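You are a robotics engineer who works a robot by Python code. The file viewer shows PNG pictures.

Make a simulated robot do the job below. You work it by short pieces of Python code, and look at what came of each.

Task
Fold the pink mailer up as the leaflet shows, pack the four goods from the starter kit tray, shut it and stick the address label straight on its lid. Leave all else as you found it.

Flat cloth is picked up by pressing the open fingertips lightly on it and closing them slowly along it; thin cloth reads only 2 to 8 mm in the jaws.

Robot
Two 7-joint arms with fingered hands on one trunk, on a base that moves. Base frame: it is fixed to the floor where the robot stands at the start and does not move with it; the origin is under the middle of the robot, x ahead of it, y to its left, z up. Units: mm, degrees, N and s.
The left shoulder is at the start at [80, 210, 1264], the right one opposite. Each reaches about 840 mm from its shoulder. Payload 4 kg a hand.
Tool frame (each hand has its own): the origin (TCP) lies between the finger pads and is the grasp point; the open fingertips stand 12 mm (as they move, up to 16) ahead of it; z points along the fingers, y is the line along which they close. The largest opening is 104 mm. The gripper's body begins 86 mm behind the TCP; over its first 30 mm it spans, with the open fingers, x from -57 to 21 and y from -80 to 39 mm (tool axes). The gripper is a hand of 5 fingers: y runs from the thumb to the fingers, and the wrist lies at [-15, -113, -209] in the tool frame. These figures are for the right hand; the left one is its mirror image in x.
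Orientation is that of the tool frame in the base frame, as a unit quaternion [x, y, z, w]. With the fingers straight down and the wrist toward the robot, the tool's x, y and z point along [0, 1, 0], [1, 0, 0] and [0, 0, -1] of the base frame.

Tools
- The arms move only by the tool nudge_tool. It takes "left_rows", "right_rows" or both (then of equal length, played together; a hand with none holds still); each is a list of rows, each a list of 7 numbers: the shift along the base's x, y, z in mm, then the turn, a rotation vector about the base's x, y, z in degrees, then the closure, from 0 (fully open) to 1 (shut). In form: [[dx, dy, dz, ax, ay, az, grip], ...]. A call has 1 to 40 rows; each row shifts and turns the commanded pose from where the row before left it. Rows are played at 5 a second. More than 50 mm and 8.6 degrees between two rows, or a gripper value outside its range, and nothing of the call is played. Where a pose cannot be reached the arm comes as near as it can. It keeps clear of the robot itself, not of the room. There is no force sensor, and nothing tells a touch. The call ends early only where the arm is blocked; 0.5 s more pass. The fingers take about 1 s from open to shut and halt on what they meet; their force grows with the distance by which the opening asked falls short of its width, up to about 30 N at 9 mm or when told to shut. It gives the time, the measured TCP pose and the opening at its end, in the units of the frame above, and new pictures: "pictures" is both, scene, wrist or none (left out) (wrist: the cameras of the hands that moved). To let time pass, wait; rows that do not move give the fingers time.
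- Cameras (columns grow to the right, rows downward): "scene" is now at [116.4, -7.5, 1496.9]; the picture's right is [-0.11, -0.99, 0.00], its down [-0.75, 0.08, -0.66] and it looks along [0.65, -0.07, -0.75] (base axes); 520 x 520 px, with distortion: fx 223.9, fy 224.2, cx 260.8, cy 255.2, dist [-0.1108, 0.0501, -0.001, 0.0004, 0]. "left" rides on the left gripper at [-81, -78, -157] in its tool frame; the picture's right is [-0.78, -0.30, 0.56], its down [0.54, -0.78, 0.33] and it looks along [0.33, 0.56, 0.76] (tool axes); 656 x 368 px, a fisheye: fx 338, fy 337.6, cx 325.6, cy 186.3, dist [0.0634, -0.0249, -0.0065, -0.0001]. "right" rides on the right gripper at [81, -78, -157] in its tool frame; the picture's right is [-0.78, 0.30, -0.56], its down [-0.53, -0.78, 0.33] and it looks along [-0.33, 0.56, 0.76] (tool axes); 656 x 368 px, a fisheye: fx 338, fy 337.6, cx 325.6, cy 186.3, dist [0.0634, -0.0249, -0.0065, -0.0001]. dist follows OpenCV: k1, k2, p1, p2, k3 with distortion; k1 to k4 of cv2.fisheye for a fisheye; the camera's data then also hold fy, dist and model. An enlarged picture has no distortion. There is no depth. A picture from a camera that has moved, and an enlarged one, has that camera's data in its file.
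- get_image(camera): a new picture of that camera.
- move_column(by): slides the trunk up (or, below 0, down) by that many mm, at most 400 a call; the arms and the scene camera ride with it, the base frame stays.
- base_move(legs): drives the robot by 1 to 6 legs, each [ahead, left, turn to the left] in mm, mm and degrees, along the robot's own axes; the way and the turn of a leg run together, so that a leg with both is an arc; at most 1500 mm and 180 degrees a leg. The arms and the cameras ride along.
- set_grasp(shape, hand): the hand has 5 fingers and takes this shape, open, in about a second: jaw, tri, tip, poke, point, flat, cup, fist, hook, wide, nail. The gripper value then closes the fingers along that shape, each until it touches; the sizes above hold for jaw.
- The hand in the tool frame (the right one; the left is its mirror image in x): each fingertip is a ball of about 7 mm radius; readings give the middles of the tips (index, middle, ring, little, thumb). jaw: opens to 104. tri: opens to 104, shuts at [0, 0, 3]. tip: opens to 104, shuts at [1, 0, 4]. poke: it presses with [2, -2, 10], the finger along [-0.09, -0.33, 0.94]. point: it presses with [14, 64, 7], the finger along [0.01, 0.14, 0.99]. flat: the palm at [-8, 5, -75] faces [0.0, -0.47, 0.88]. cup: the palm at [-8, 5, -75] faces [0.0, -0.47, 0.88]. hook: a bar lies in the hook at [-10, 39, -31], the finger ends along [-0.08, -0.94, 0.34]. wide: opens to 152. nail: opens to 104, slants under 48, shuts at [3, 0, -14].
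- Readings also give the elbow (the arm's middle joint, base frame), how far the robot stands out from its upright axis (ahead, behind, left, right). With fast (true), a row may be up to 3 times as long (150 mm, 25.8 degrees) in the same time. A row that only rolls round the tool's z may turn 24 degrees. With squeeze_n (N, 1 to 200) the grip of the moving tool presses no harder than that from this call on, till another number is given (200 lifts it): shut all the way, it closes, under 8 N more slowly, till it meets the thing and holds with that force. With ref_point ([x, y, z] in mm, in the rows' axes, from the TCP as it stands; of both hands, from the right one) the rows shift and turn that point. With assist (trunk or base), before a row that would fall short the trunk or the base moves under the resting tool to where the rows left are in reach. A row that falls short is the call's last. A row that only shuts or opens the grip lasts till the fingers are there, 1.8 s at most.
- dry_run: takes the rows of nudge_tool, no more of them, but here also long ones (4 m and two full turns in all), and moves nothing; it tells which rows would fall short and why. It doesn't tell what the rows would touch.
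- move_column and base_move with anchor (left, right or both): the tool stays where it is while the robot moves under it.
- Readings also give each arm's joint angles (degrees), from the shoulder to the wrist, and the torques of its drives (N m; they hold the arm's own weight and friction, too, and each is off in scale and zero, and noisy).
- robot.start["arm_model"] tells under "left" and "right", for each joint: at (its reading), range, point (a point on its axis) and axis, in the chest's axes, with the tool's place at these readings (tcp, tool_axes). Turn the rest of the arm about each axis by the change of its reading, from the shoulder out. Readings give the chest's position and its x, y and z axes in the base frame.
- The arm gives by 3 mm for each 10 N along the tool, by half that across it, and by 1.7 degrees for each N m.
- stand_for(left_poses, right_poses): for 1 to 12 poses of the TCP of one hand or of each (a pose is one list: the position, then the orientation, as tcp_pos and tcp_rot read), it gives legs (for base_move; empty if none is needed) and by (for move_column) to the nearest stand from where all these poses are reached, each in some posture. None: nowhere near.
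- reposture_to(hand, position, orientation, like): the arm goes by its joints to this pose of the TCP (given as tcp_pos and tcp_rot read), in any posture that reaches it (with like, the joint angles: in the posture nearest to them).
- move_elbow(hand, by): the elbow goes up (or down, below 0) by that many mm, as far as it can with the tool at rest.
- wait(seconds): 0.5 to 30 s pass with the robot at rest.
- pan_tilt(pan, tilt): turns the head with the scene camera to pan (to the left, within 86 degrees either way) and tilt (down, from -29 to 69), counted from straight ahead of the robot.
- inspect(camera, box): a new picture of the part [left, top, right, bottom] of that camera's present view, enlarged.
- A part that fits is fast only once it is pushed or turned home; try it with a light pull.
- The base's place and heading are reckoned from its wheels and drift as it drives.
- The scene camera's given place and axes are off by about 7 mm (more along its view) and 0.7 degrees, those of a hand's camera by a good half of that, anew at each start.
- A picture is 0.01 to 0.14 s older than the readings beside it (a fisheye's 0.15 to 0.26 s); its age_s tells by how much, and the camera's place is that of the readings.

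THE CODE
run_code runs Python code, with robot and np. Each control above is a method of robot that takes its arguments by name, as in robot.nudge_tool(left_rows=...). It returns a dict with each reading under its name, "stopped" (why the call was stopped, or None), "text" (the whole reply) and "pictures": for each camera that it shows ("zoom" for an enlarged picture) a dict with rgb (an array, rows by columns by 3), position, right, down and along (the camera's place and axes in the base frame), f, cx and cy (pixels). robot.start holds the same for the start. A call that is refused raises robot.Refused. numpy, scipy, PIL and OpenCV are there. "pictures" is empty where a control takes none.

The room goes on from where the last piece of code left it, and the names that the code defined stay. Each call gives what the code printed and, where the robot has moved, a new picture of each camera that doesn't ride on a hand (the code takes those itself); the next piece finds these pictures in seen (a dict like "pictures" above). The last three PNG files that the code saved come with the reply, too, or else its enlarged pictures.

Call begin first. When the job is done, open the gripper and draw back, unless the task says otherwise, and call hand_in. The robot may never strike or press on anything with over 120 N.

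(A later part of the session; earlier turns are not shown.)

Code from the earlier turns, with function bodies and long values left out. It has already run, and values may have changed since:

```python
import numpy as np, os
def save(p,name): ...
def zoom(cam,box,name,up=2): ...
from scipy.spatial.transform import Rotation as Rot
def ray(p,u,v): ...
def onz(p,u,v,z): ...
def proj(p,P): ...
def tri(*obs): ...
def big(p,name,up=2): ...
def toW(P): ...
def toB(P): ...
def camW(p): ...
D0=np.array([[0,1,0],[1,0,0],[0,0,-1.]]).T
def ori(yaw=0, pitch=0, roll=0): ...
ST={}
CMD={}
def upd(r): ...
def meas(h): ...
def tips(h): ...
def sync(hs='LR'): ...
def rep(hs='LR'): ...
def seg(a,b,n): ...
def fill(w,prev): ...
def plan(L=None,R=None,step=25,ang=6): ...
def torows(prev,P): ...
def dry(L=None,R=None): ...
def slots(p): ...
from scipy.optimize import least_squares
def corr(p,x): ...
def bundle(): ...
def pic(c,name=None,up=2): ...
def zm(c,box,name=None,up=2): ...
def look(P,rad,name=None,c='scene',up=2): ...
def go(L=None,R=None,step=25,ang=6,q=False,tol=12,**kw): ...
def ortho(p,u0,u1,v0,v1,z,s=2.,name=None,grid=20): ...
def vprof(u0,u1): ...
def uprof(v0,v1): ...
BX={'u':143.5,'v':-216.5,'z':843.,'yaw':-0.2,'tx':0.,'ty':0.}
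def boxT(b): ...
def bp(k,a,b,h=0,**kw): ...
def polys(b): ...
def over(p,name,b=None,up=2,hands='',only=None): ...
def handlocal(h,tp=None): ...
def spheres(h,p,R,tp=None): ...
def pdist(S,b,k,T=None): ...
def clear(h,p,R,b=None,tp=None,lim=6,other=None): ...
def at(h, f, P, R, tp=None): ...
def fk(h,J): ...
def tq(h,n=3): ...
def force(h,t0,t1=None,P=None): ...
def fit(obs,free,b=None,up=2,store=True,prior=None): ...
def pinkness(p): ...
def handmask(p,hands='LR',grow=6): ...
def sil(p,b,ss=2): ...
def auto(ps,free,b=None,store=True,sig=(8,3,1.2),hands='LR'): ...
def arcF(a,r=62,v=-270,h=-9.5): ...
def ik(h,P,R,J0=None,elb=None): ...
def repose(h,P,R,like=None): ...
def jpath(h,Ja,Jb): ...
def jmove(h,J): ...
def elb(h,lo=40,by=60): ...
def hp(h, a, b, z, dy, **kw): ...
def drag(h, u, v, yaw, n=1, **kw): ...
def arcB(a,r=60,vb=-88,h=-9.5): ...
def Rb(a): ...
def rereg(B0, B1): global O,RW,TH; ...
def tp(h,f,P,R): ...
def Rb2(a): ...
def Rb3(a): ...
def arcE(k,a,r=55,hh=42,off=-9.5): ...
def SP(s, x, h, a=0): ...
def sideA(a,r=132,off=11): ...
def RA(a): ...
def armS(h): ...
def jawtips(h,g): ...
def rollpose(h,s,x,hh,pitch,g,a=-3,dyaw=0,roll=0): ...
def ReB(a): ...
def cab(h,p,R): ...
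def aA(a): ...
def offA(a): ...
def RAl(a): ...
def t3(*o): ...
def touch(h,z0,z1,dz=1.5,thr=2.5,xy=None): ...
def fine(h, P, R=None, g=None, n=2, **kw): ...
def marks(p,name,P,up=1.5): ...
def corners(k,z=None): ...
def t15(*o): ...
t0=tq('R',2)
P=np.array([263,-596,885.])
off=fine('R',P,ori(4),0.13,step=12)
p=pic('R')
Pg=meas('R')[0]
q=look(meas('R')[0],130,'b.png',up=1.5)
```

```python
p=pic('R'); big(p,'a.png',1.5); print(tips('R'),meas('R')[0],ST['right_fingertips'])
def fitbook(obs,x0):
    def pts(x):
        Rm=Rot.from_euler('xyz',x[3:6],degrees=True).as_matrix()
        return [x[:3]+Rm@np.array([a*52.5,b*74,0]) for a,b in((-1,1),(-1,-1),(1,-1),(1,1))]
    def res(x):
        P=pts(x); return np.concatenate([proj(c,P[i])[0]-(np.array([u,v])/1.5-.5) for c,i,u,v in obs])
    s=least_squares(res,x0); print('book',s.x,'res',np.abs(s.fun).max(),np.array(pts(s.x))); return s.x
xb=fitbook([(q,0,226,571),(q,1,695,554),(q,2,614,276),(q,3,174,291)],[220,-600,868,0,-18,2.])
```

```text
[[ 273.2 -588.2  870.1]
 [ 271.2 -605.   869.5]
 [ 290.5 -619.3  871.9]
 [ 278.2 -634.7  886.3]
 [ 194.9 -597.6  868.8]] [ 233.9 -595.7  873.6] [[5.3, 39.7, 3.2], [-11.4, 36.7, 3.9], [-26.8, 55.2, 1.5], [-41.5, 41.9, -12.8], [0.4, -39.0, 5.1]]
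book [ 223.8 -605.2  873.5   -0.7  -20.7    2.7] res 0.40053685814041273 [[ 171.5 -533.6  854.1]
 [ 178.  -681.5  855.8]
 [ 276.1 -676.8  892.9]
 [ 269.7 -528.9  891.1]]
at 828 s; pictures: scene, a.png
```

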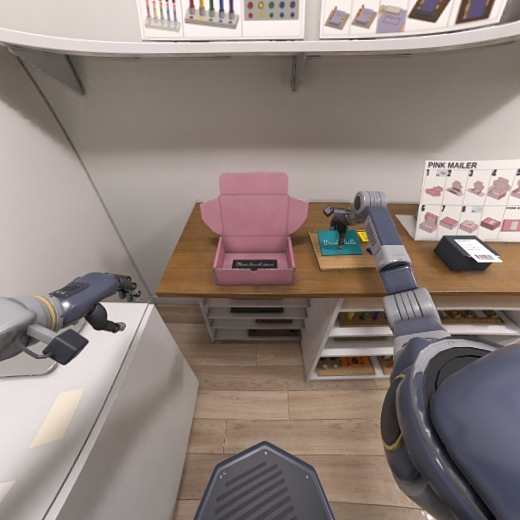

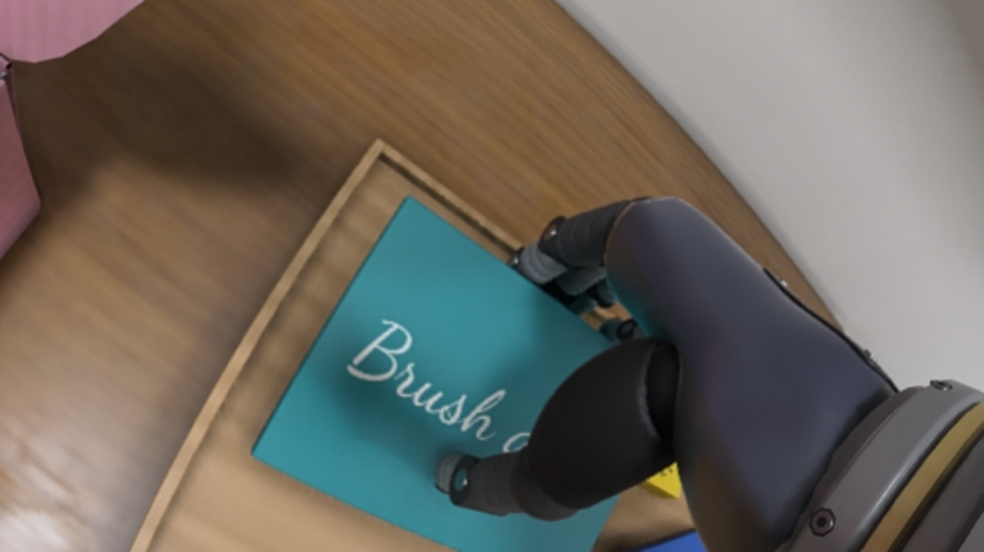

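```python
off=CMD['R'][0]-meas('R')[0]; V=meas('R')[0][1]
def S_(u,z,g): return (np.array([u,V,z])+off,None,g)
go(R=[S_(234,880,0.6),S_(234,887,0.7)],step=1.5,squeeze_n=4); upd(robot.wait(seconds=1)); print(tips('R'))
go(R=[S_(228,900,0.82)],step=2); upd(robot.wait(seconds=1)); print(tips('R'),ST['right_width'])
q=look([220,-600,890],130,'b.png',up=1.5); p=pic('R'); big(p,'a.png',1.5)
```

```text
R tcp [ 232.7 -595.1  885.6] err [-1.6  5.5 -0.1] [-0.3  0.   0.1] w 43.3 idx [ 263.9 -587.8  880.7] th [ 205.8 -596.6  881.7] J [51, 64, -37, 52, 36, -70, -2] elb [-163. -636.  991.]
[[ 263.9 -587.8  880.6]
 [ 263.8 -605.1  881.1]
 [ 264.  -620.2  885.5]
 [ 266.5 -635.7  897.6]
 [ 203.  -596.6  882.3]]
R tcp [ 227.1 -595.4  899.1] err [-1.3  5.2  0.4] [-0.3  0.   0.1] w 28.3 idx [ 247.4 -588.5  894.8] th [ 210.1 -596.3  896.2] J [51, 65, -37, 54, 36, -72, -1] elb [-165. -636.  991.]
[[ 247.5 -588.5  894.7]
 [ 249.  -605.1  895.3]
 [ 251.1 -621.4  898.3]
 [ 251.9 -636.4  911.1]
 [ 206.1 -596.7  895.6]] 26.1
at 835 s; pictures: scene, b.png, a.png
```

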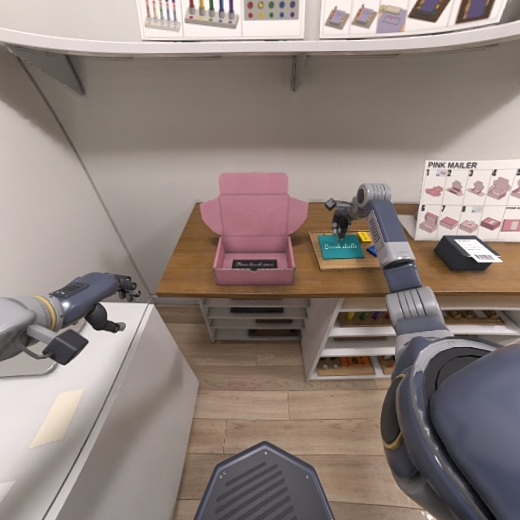

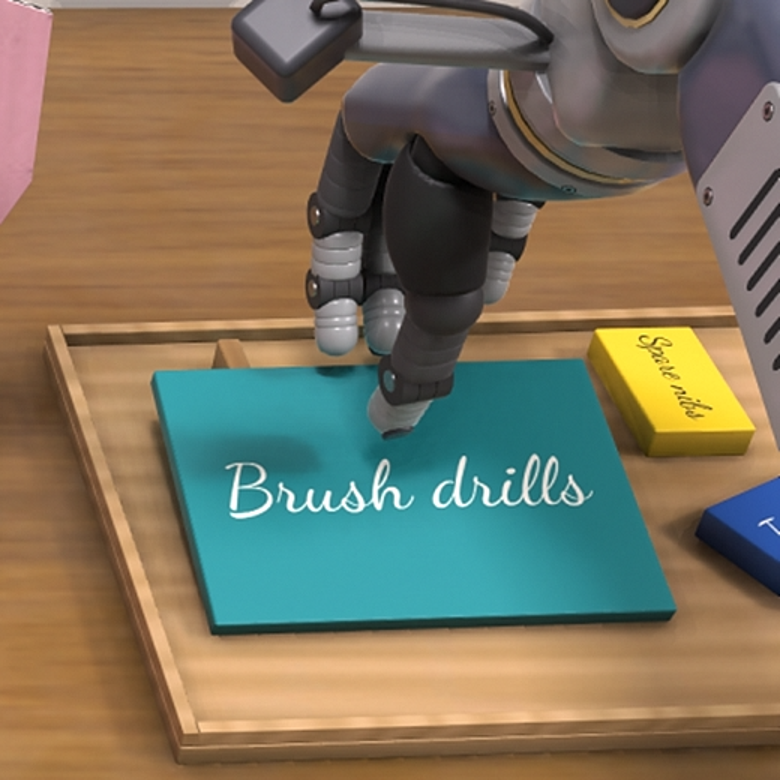

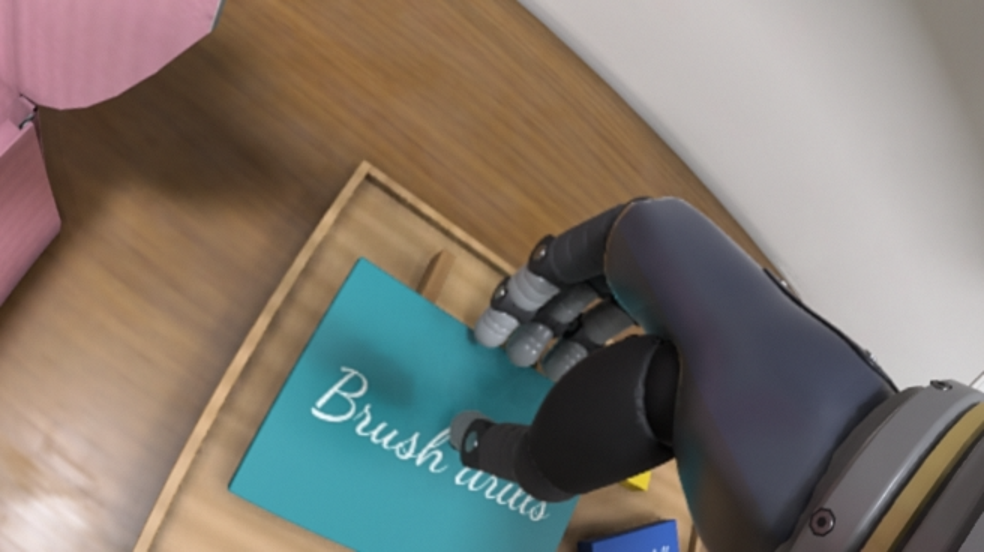

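```python
xb=fitbook([(q,0,211,626),(q,1,676,611),(q,2,583,359),(q,3,153,371)],[205,-600,868,0,-15,2.])
print('rib L far top',t15((q,228,340),(p,443,251)),'near rim top inner',onz(q,196/1.5,722/1.5,854.5),onz(q,778/1.5,703/1.5,854.5))
go(R=(CMD['R'][0]+[0,0,25],None,0.5),squeeze_n=200,q=True)
upd(robot.set_grasp(shape='jaw',hand='right')); go(R=(None,ori(3,-12),0.27),q=True); upd(robot.wait(seconds=1)); print(ST['right_fingertips'])
P=at('R',1,[272,-607,890],ori(3,-12)); off=fine('R',P,step=10)
go(R=(P+off+[0,0,-31],None),step=4); print(tips('R'))
q=look([220,-600,880],130,'b.png',up=1.5); p=pic('R'); big(p,'a.png',1.5)
```

```text
book [ 204.5 -606.4  866.3   -0.9  -13.1    2. ] res 0.2787690209606808 [[ 151.1 -534.2  853.4]
 [ 155.8 -682.1  855.5]
 [ 258.  -678.5  879.3]
 [ 253.3 -530.6  877.1]]
rib L far top (array([ 282. , -562.5,  869.8]), [1.3, 1.3]) near rim top inner [ 106.6 -520.4  854.5] [ 115.2 -699.8  854.5]
[[5.8, 45.3, 4.1], [-10.5, 44.6, 3.6], [-26.9, 45.7, -0.1], [-42.6, 47.8, -14.4], [0.0, -45.3, 2.6]]
R tcp [ 230.6 -600.3  872.5] err [-0.3  3.7 -1.9] [-0.1 -0.2  0.3] w 76.3 idx [ 273.7 -592.1  859.2] th [ 185.8 -602.9  879.2] J [44, 73, -36, 33, 37, -75, -6] elb [-131. -615. 1032.]
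[[ 273.7 -592.1  859.2]
 [ 274.1 -608.4  859.9]
 [ 276.9 -624.6  863.3]
 [ 282.7 -640.   876.9]
 [ 185.8 -602.9  879.2]]
at 845 s; pictures: scene, b.png, a.png
```

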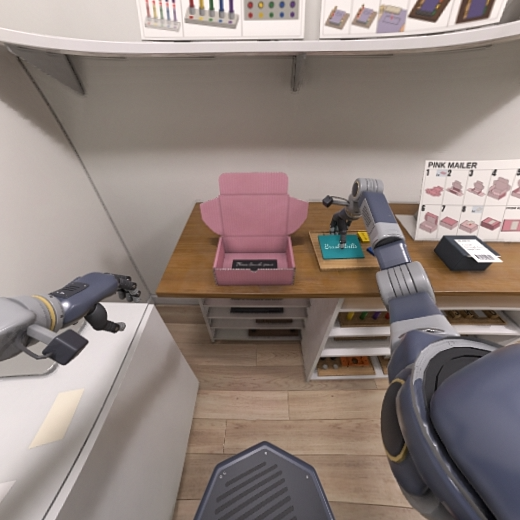

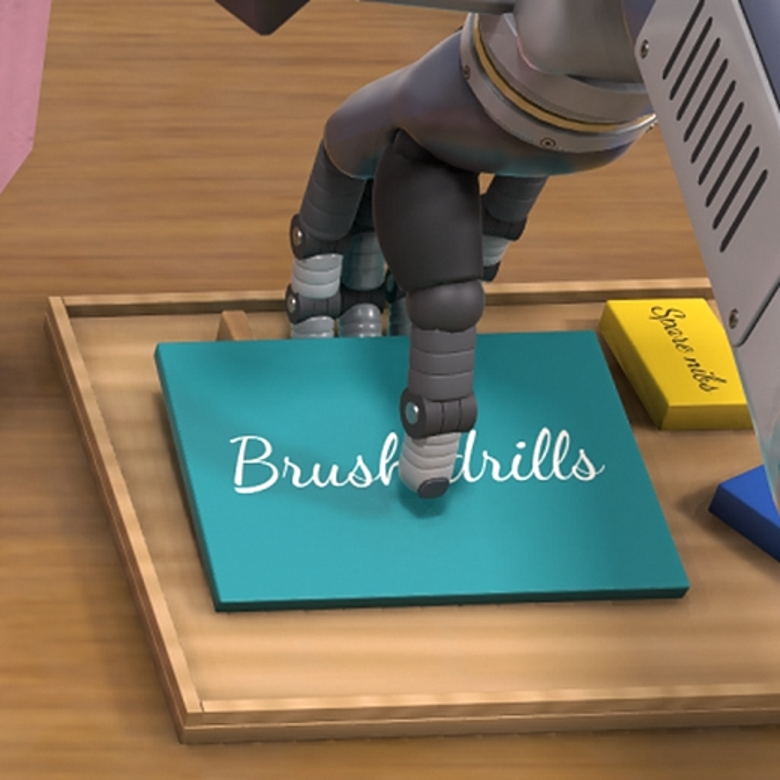

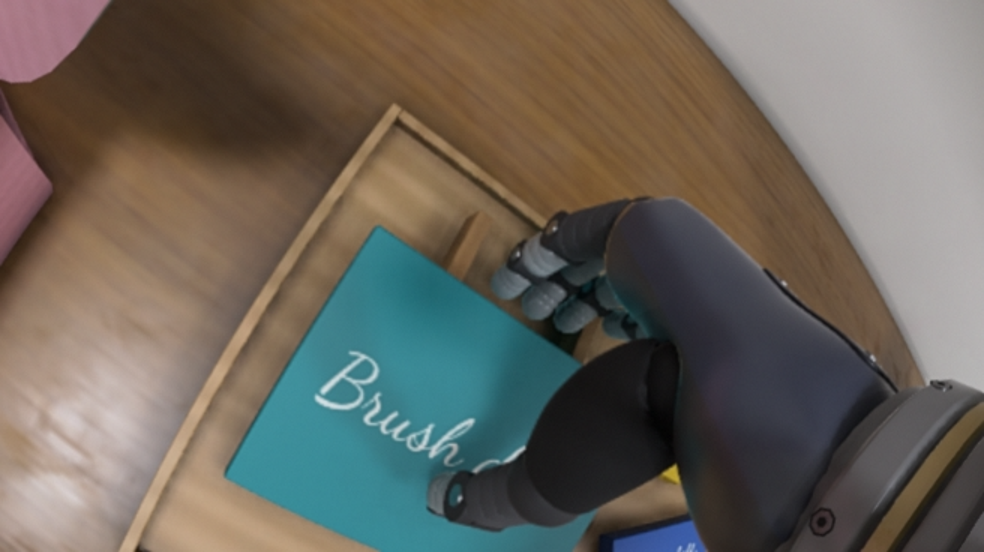

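```python
Rn=ori(3,-12); offT=CMD['R'][0]-meas('R')[0]; TP0=ST['right_fingertips']
def M(u,z,g=None,v=-608.):
    t=TP0 if g is None else jawtips('R',g)
    return (at('R',1,[u,v,z],Rn,t)+offT,Rn,g)
go(R=[M(268,857.5),M(222,857.5)],step=3); t0=tq('R',2)
for u in (214,209,204,200):
    go(R=M(u,857.5),step=2,q=True); F=force('R',t0,tq('R',1)); print(u,tips('R')[1],F)
    if F[0]>3.5: break
q=look([190,-600,880],130,'b.png',up=1.5); p=pic('R'); big(p,'a.png',1.5)
```

```text
R tcp [ 178.3 -598.4  871.1] err [-0.6  5.  -0.8] [-0.1 -0.2  0.1] w 76.4 idx [ 221.5 -590.2  857.8] th [ 133.5 -600.8  877.8] J [52, 64, -39, 55, 37, -84, 0] elb [-171. -643.  988.]
214 [ 213.3 -606.8  857.4] [1.  0.3 0.3]
209 [ 208.9 -606.9  857.9] [ 1.2 -0.3 -0.2]
204 [ 202.5 -605.3  858.4] [0.8 0.1 1.1]
200 [ 200.7 -606.   857.1] [1.3 0.2 0.2]
at 857 s; pictures: scene, b.png, a.png
```

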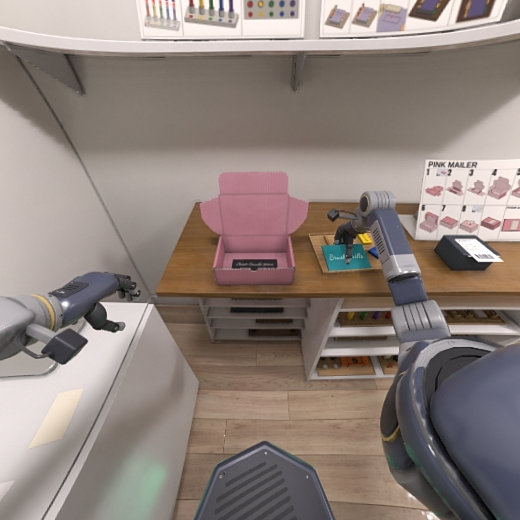

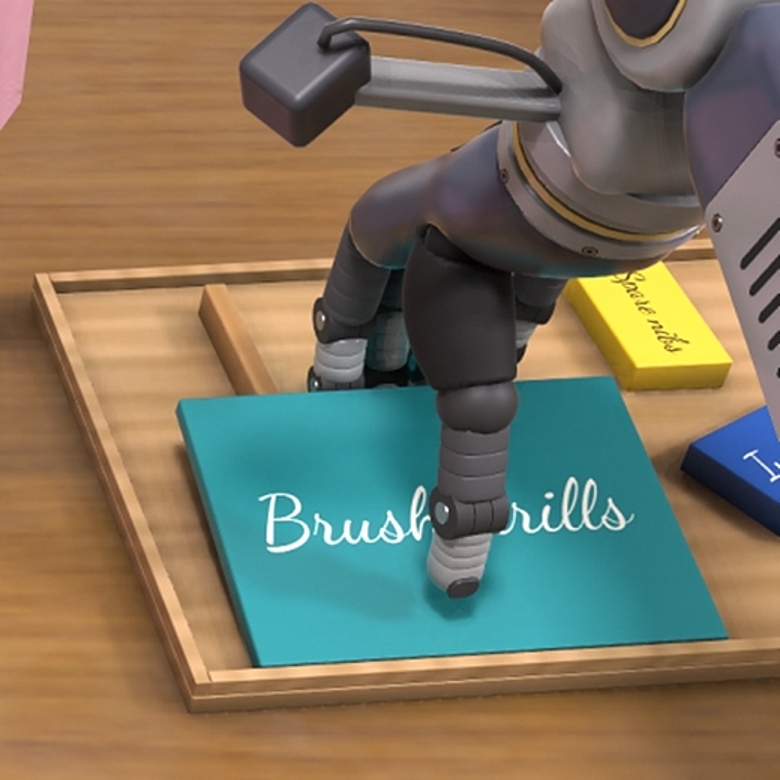

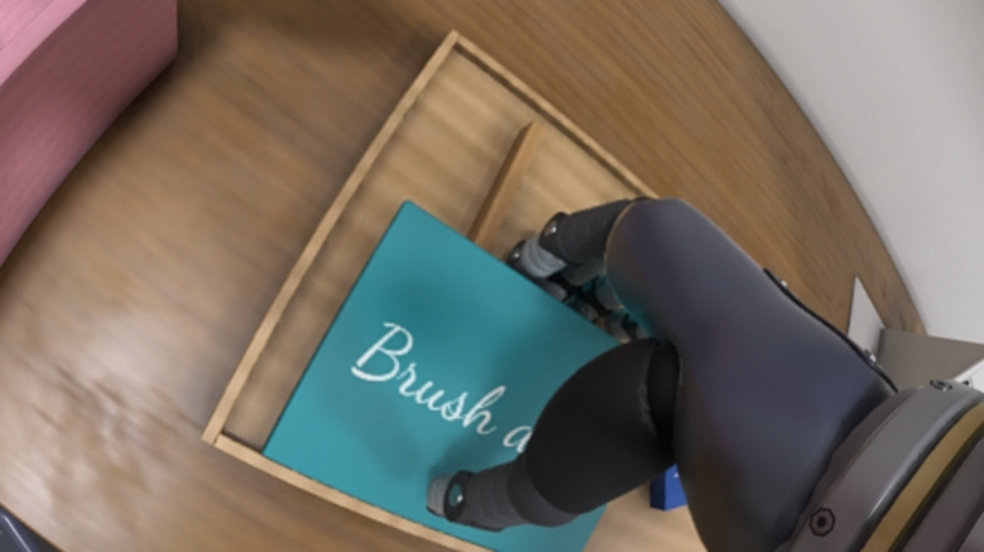

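```python
xb=fitbook([(q,0,255,667),(q,1,728,638),(q,2,614,376),(q,3,178,400),(p,3,407,199)],[155,-600,862,0,-10,4.])
print('tray corners',onz(q,35/1.5-.5,274/1.5-.5,854.5),onz(q,193/1.5-.5,698/1.5-.5,854.5),'inner',onz(q,209/1.5,671/1.5,854.5),onz(q,778/1.5,638/1.5,854.5)); print(tips('R'))
```

```text
book [ 146.3 -609.8  866.6   -0.9  -11.7    4.1] res 1.4282665960764689 [[  89.9 -539.7  854.8]
 [ 100.1 -687.3  857.2]
 [ 202.7 -679.9  878.4]
 [ 192.5 -532.3  876.1]]
tray corners [ 292.  -503.5  854.5] [  77.4 -518.   854.5] inner [  88.3 -525.4  854.5] [ 103.  -704.5  854.5]
[[ 199.8 -589.   856.5]
 [ 200.6 -606.2  857.2]
 [ 204.2 -622.2  860.1]
 [ 209.2 -637.9  874.1]
 [ 112.4 -600.5  876.7]]
at 857 s; pictures: none, as the robot has not moved
```

```python
offT=CMD['R'][0]-meas('R')[0]; Rn=ori(4,-12)
go(R=[M(195,868.5),M(188.5,876),M(180,885)],step=2)
q=look([160,-600,880],130,'b.png',up=1.5); p=pic('R'); big(p,'a.png',1.5)
```

```text
R tcp [ 134.6 -601.4  899.4] err [-1.6  4.4 -0.4] [-0.1 -0.1  0.2] w 76.5 idx [ 177.1 -591.6  886. ] th [  89.9 -604.7  906.2] J [58, 61, -38, 69, 37, -93, 1] elb [-189. -658.  976.]
at 861 s; pictures: scene, b.png, a.png
```

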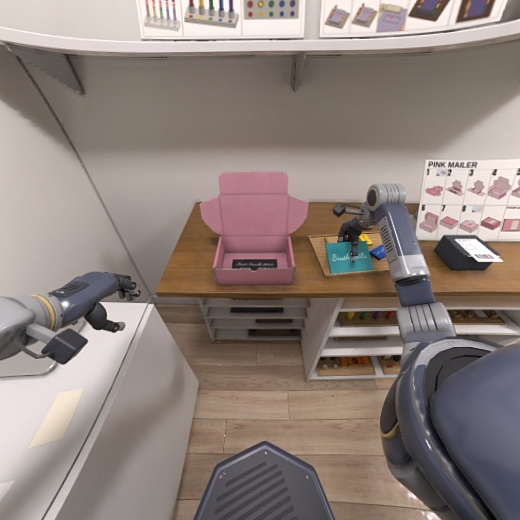

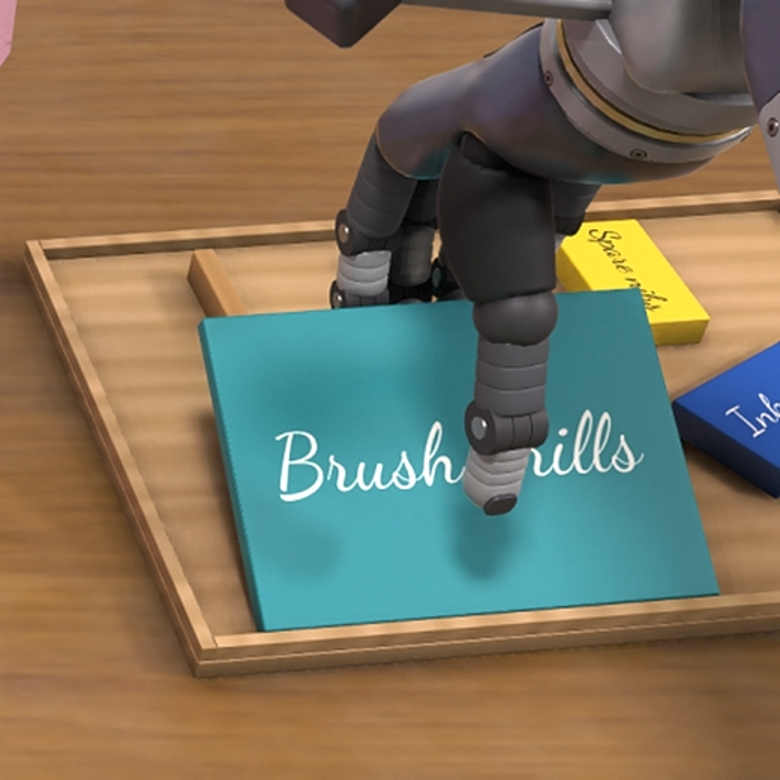

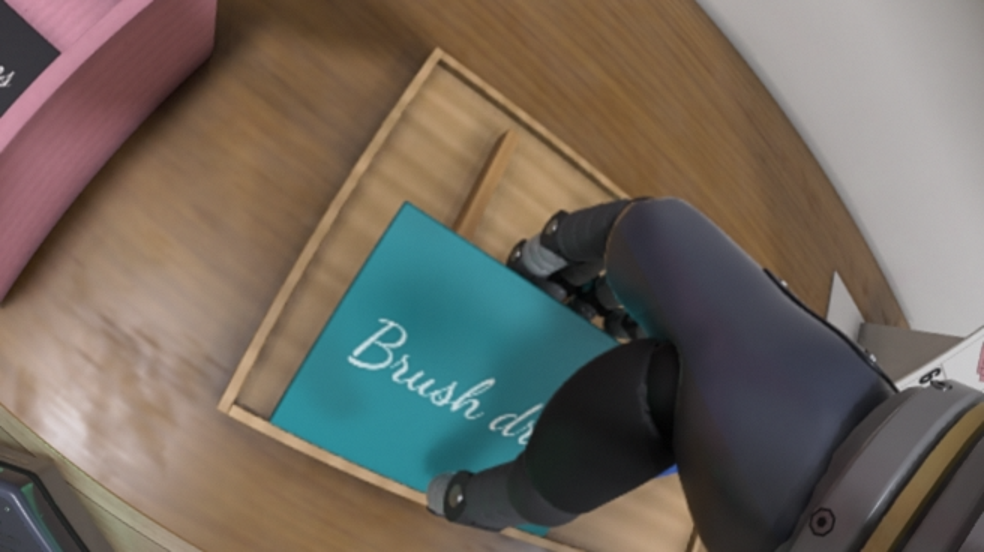

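```python
xb=fitbook([(q,0,262,630),(q,1,719,594),(q,2,640,289),(q,3,203,318),(p,3,405,201)],[135,-610,880,0,-30,5.])
print('tray corners',onz(q,26/1.5-.5,241/1.5-.5,854.5),onz(q,198/1.5-.5,662/1.5-.5,854.5),'inner',onz(q,216/1.5,635/1.5,854.5),onz(q,778/1.5,592/1.5,854.5)); print(tips('R'))
```

```text
book [ 128.9 -612.7  882.1    0.1  -29.6    6.1] res 1.9472913436843555 [[  75.6 -543.9  856.3]
 [  91.5 -691.1  856. ]
 [ 182.3 -681.4  907.9]
 [ 166.4 -534.2  908.1]]
tray corners [ 278.5 -502.1  854.5] [  64.6 -521.7  854.5] inner [  75.6 -529.8  854.5] [  94.6 -711.4  854.5]
[[ 177.1 -591.4  885.7]
 [ 178.1 -608.5  886.4]
 [ 182.1 -624.4  889.3]
 [ 187.3 -640.   903.4]
 [  89.9 -604.5  905.9]]
at 861 s; pictures: none, as the robot has not moved
```

```python
offT=CMD['R'][0]-meas('R')[0]; Rn=ori(6,-12)
W=[M(86+105*np.cos(np.radians(b))+2,851+105*np.sin(np.radians(b))-17.5,v=-610-(b-30)*0.1) for b in (35,42,50,58,64)]
go(R=W,step=3)
q=look([130,-600,900],130,'b.png',up=1.5); p=pic('R'); big(p,'a.png',1.5)
```

```text
R tcp [  91.3 -607.4  940.2] err [-0.6  4.7 -1.1] [-0.1 -0.2  0.2] w 75.7 idx [ 133.4 -596.1  926.9] th [  46.7 -612.2  946.9] J [63, 61, -37, 80, 41, -102, 1] elb [-203. -673.  972.]
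at 867 s; pictures: scene, b.png, a.png
```

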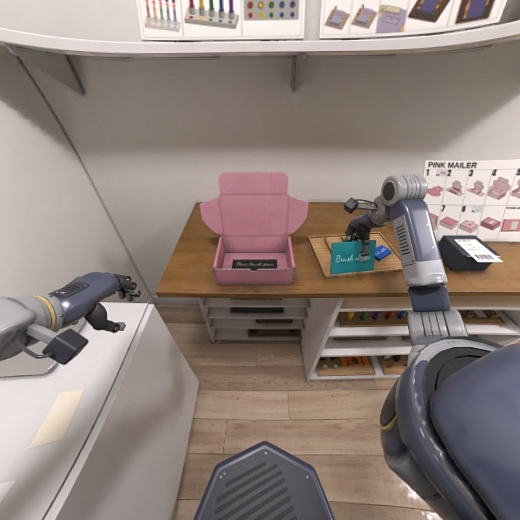

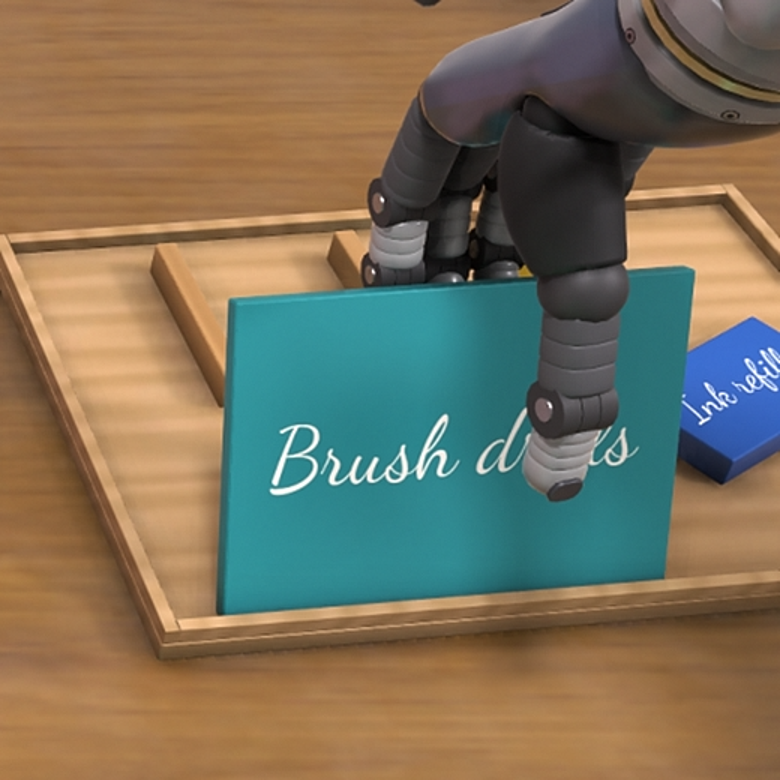

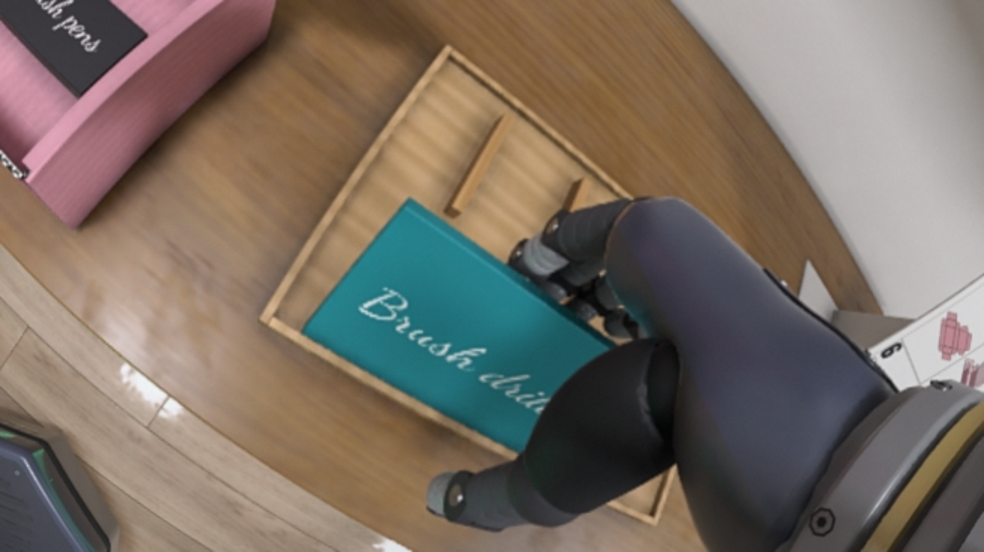

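```python
go(R=[M(126,927,0.3,v=-614),M(118,922,0.45,v=-614),M(113,917,0.65,v=-614),M(112,916,0.8,v=-614),M(112,916,0.9,v=-614)],step=2.5)
upd(robot.wait(seconds=0.5))
go(R=(None,None,1.0),squeeze_n=15); upd(robot.wait(seconds=1)); print(ST['right_width'],tips('R'))
go(R=(CMD['R'][0]+[5,0,25],None),step=4); upd(robot.wait(seconds=1)); print(ST['right_width'],tips('R'))
q=look([110,-610,920],130,'b.png',up=1.5); p=pic('R'); big(p,'a.png',1.5)
```

```text
R tcp [  99.4 -603.6  921.6] err [-2.1  5.5 -1.3] [-0.2 -0.3  0.2] w 13.4 idx [ 108.2 -597.2  917. ] th [  86.9 -603.9  922. ] J [62, 59, -38, 78, 39, -99, 0] elb [-204. -666.  970.]
R tcp [  99.9 -604.   921.7] err [-1.6  5.1 -1.2] [-0.3 -0.3  0.3] w 1.2 idx [ 105.  -596.4  915.3] th [  90.1 -604.   921.1] J [62, 60, -38, 78, 39, -99, 0] elb [-204. -666.  970.]
0.8 [[ 104.9 -596.4  915.3]
 [ 107.  -612.9  916.7]
 [ 108.2 -631.3  919.4]
 [ 109.5 -645.2  933.6]
 [  90.  -604.   921.1]]
R tcp [ 105.9 -604.9  945.4] err [-0.5  4.2 -2.5] [-0.1 -0.2  0.1] w 0.0 idx [ 111.8 -598.1  938.7] th [  96.4 -605.2  945. ] J [60, 63, -36, 76, 40, -101, 1] elb [-192. -669.  987.]
0.4 [[ 111.8 -598.1  938.4]
 [ 113.4 -615.2  939.9]
 [ 112.6 -631.8  943.3]
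 [ 115.5 -646.1  956.9]
 [  96.4 -605.2  944.7]]
at 876 s; pictures: scene, b.png, a.png
```

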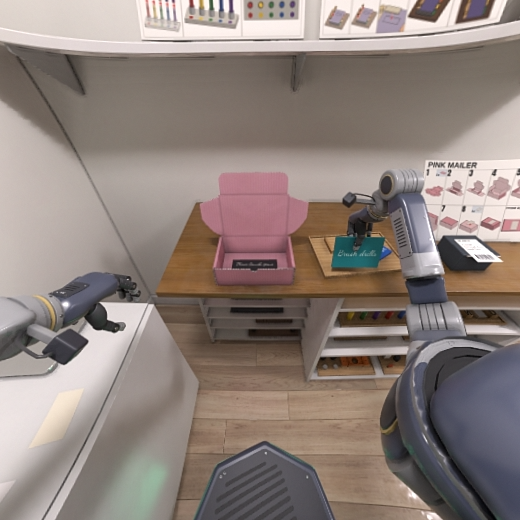

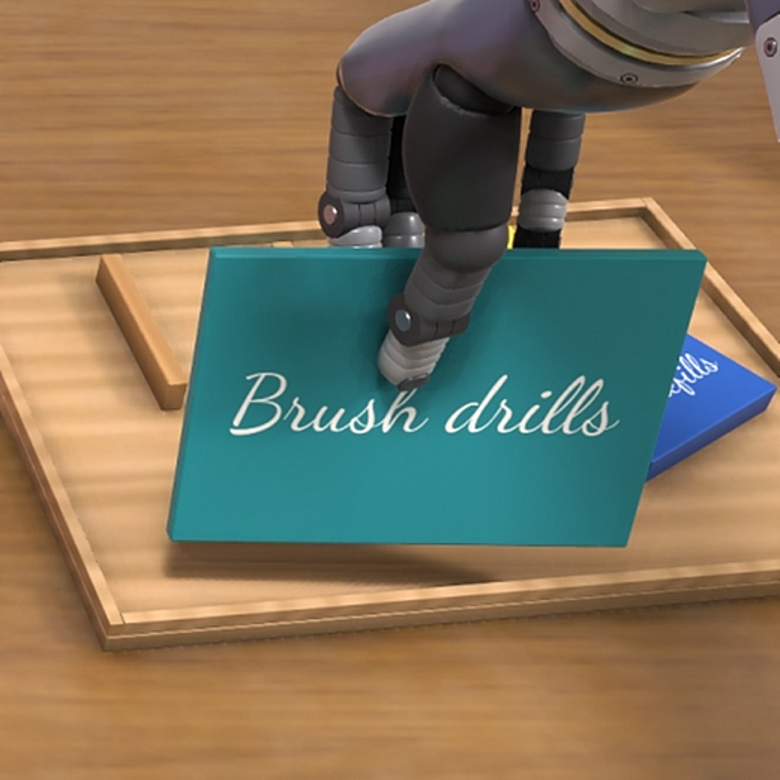

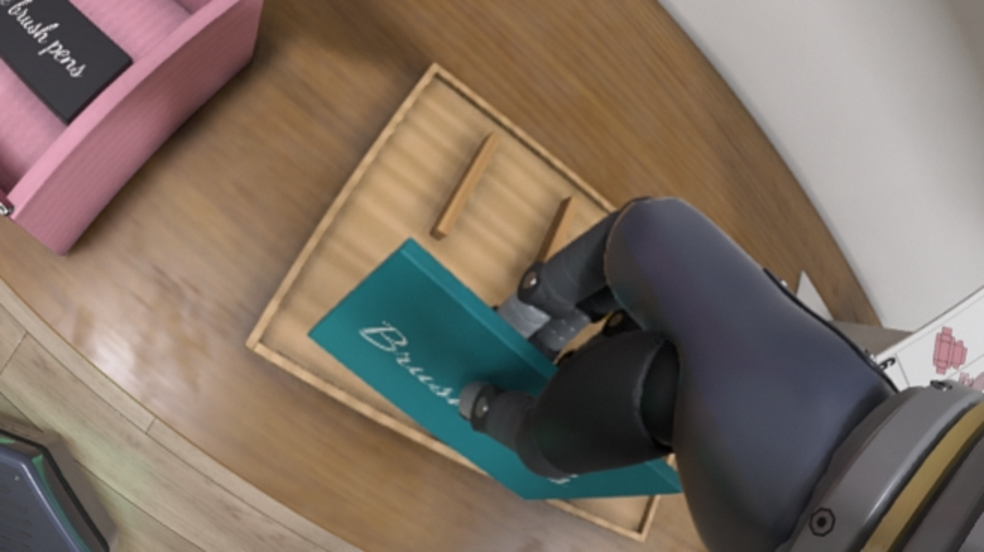

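```python
xb=fitbook([(q,0,173,540),(q,1,627,546),(q,2,706,262),(q,3,211,259),(p,3,400,249),(p,0,309,334)],[100,-612,925,0,-75,0.])
Ph,Rh=meas('R'); Rbk=Rot.from_euler('xyz',xb[3:6],degrees=True).as_matrix()
BK_R=Rh.T@Rbk; BK_P=Rh.T@(xb[:3]-Ph); print(BK_P,BK_R.round(2).tolist())
def holdpose(Q,beta,yaw):
    # hand pose that puts the booklet's lower edge (underside corner, middle) at Q, leaning at beta
    Rb_=Rot.from_euler('ZY',[yaw,-beta],degrees=True).as_matrix(); c=np.array(Q,float)+Rb_@np.array([52.5,0,5.5]); R=Rb_@BK_R.T
    return c-R@BK_P,R
r=upd(robot.move_column(by=120)); sync('LR'); rep()
Q=bp('floor',-50,0,1)
for b_ in (80,70,60,55): w=holdpose(Q,b_,BX['yaw']); print(b_,w[0],clear('R',*w,lim=10),np.degrees(Rot.from_matrix(w[1]@D0.T).as_rotvec()))
dry(R=[holdpose(Q+[0,-150,110],80,0),holdpose(Q+[0,0,110],80,BX['yaw']),holdpose(Q,80,BX['yaw']),holdpose(Q,60,BX['yaw'])])
```

```text
book [  98.  -618.1  925.3  -11.5  -78.     8.3] res 2.0361569552612337 [[  91.1 -545.8  870.9]
 [  83.3 -693.5  877. ]
 [ 104.9 -690.3  979.7]
 [ 112.7 -542.6  973.6]]
[-12.2  -5.   21.4] [[0.01, 0.99, 0.16], [0.0, 0.16, -0.99], [-1.0, 0.01, -0.0]]
L tcp [-174.1  -61.6 1131.7] err [0. 0. 0.] [0. 0. 0.] w 40.8 idx [-147.9  -72.4 1134.6] th [-201.2  -57.3 1121.1] J [45, 54, -48, 126, 54, -93, 18] elb [-465.  117. 1069.]
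R tcp [ 105.5 -604.3 1065.1] err [0. 0. 0.] [0. 0. 0.] w 0.2 idx [ 109.6 -596.5 1059.1] th [  94.9 -605.1 1064.4] J [61, 64, -37, 76, 41, -101, 1] elb [-193. -672. 1106.]
80 [  78.2 -286.7  917.3]  [ 1.1  9.8 10.1]
70 [  90.7 -286.5  914.4]  [ 1.9 19.8 10. ]
60 [ 102.6 -286.3  909.4]  [ 2.6 29.8  9.9]
55 [ 108.2 -286.2  906.1]  [ 3.  34.8  9.7]
DRY: every row is in reach
at 878 s; pictures: scene
```

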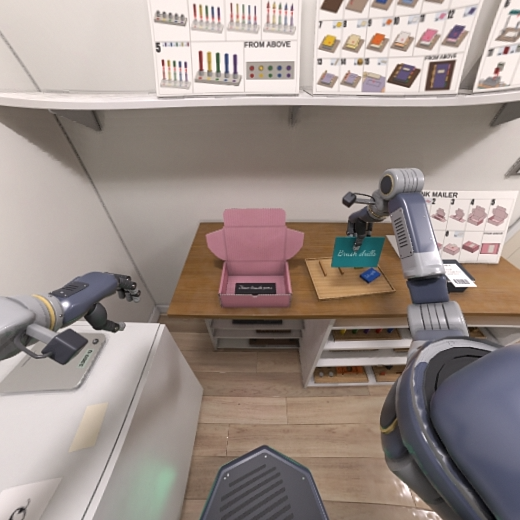

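```python
Q=bp('floor',-57,0,1)
go(R=[holdpose(Q+[0,-200,115],80,0),holdpose(Q+[0,0,115],80,BX['yaw'])],step=15)
w=holdpose(Q+[0,0,25],72,BX['yaw']); go(R=w,step=8,q=True); off=fine('R',w[0])
p=pic('R'); Ph,Rh=meas('R'); cs=[Ph+Rh@(BK_P+BK_R@np.array([a*52.5,b*74,0])) for a,b in((-1,1),(-1,-1),(1,-1),(1,1))]
marks(p,'a.png',cs+[bp('floor',-57,74,1),bp('floor',-57,0,1)]); print(np.array(cs)-[BX['u'],BX['v'],844])
```

```text
R tcp [  71.6 -288.4 1034.6] err [ 0.4 -1.6  2.3] [-0.   0.2  0.1] w 0.2 idx [  77.7 -281.5 1029.2] th [  62.3 -291.  1033.5] J [27, 60, -46, 83, 30, -100, 37] elb [-138. -530. 1092.]
[[-63.   72.4  27.3]
 [-60.1 -75.5  27.6]
 [-27.7 -74.7 127.5]
 [-30.6  73.2 127.2]]
at 888 s; pictures: scene, a.png
```

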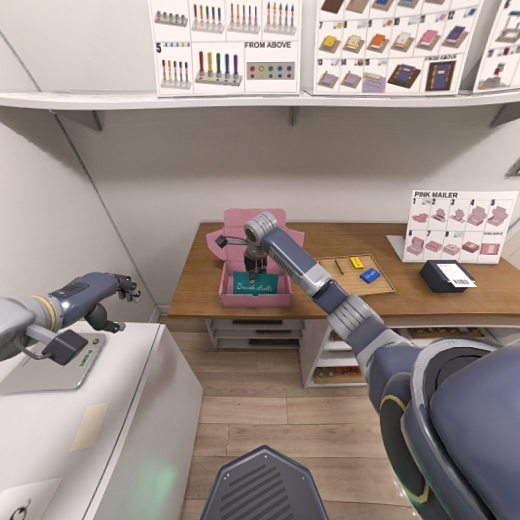

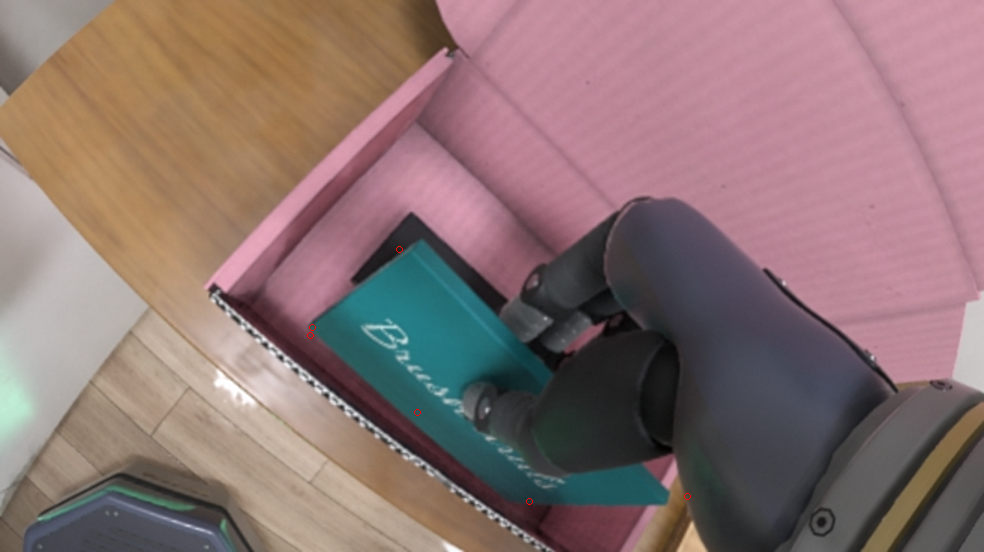

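```python
t0=tq('R',1); P0=CMD['R'][0].copy()
for dz in (14,18,21,24,26):
    go(R=(P0+[0,0,-dz],None),step=4,q=True); F=force('R',t0,tq('R',1)); print(dz,F)
    if F[2]>1.5: break
print(tips('R')-[BX['u'],BX['v'],844])
p=pic('R'); big(p,'a.png',1.5)
```

```text
14 [-0.   0.1 -0.8]
18 [ 0.4  0.3 -0.6]
21 [-0.   0.4  1. ]
24 [0.5 0.1 2.2]
[[-31.1  16.9  65.5]
 [-30.    2.2  66. ]
 [-30.  -14.4  69.5]
 [-23.8 -28.9  81.7]
 [-46.6   9.3  73.1]]
at 894 s; pictures: scene, a.png
```

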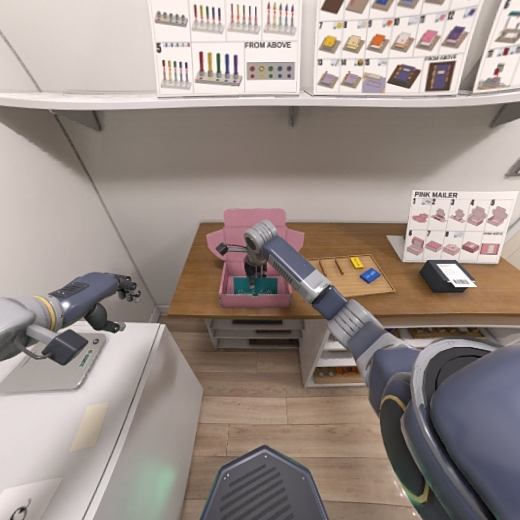

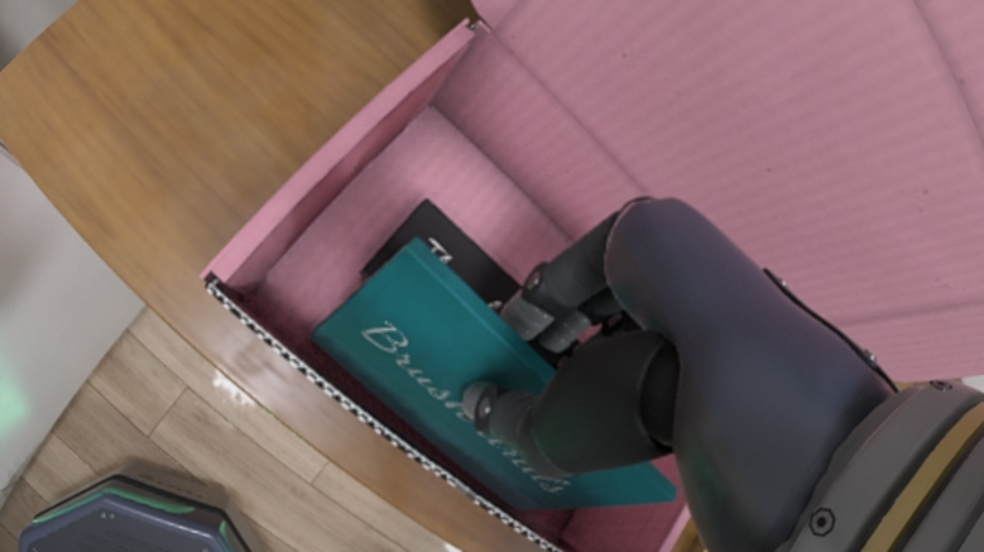

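```python
cb=onz(p,311/1.5-.5,334/1.5-.5,846)-[BX['u'],BX['v'],0]; print(cb)
Qu=float(np.clip(cb[0]+5+1,-62,-50)); print(Qu)
offT=CMD['R'][0]-meas('R')[0]; offT[2]=0
def N(x,h,g,pitch,dy):
    R=ori(BX['yaw']+dy,pitch); return (at('R',1,bp('floor',Qu+x,-2,1+h),R,jawtips('R',g))+offT,R,g)
go(R=[N(28,66,0.85,-17,9),N(33,68,0.6,-14,6),N(42,76,0.4,-12,2)],step=2,ang=1,squeeze_n=200); upd(robot.wait(seconds=0.5))
p=pic('R'); big(p,'a.png',1.5)
go(R=[N(56.6,72,0.3,-12,0),N(68.5,63.4,0.27,-12,0),N(79,53.3,0.27,-12,0),N(88,42.7,0.27,-11,0)],step=3,ang=1)
p=pic('R'); big(p,'b.png',1.5)
```

```text
[-64.8  71.7 846. ]
-58.79883450501936
R tcp [  64.  -291.8  934.8] err [-0.7  0.1  3.1] [-0.1  0.2 -0.1] w 62.4 idx [ 100.  -284.1  922.1] th [  24.6 -294.   940.7] J [27, 49, -51, 79, 21, -92, 43] elb [-176. -531. 1048.]
R tcp [ 102.1 -289.3  908.6] err [-2.   0.8  9.6] [0.7 1.5 0.1] w 79.1 idx [ 144.9 -282.5  895.7] th [  49.3 -291.7  918.9] J [24, 52, -50, 66, 22, -84, 42] elb [-160. -521. 1057.]
at 904 s; pictures: scene, a.png, b.png
```

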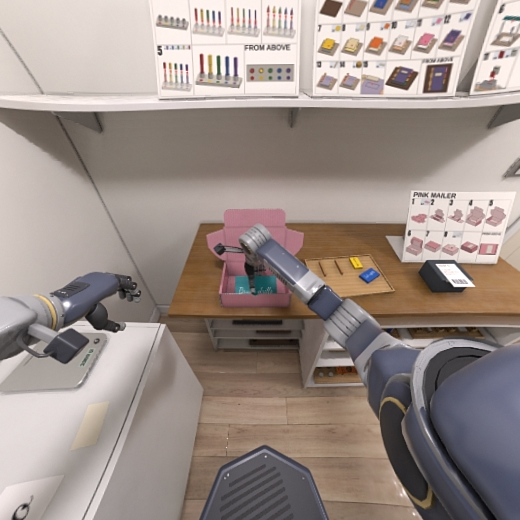

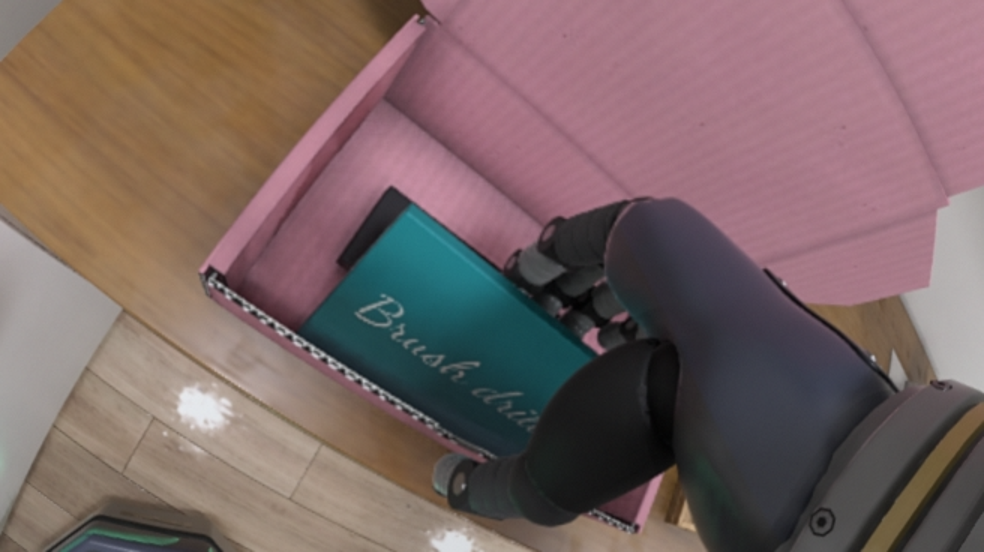

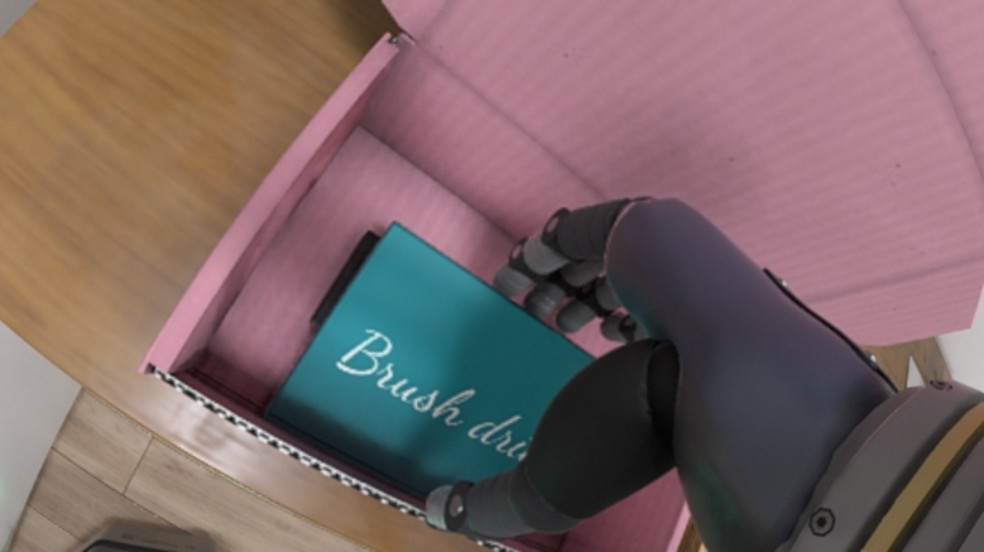

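```python
go(R=(CMD['R'][0]+[0,0,25],None),step=6); 
go(R=[(CMD['R'][0]+[0,0,50],ori(0,0)),([110,-380,990],ori(0,0))],step=12)
p=pic('R'); big(p,'a.png',1.5)
go(R=([60,-560,1010],ori(0,0)))
q=look([120,-298,880],150); auto([q],['u','v','yaw','F']); big(q,'b.png',1.5)
```

```text
R tcp [ 103.6 -290.9  925.4] err [-0.5 -0.8  1.4] [0.2 0.1 0.2] w 76.7 idx [ 146.4 -283.2  913.1] th [  57.7 -291.   931.6] J [24, 52, -50, 69, 21, -86, 43] elb [-160. -522. 1061.]
R tcp [ 107.4 -379.   991.8] err [-2.6  1.   1.8] [ 0.1  0.1 -0.2] w 76.7 idx [ 151.9 -372.3  987.9] th [  61.2 -378.   989.1] J [41, 49, -51, 89, 18, -89, 37] elb [-187. -582. 1050.]
R tcp [  58.5 -561.  1009.7] err [-1.5 -1.  -0.3] [ 0.1  0.1 -0.1] w 76.7 idx [ 103.  -554.3 1005.8] th [  12.3 -560.1 1007. ] J [70, 42, -46, 103, 28, -92, 12] elb [-272. -645. 1021.]
{'u': 117.2, 'v': -299.3, 'yaw': 0.7, 'F': 87.4}
at 911 s; pictures: scene, a.png, b.png
```

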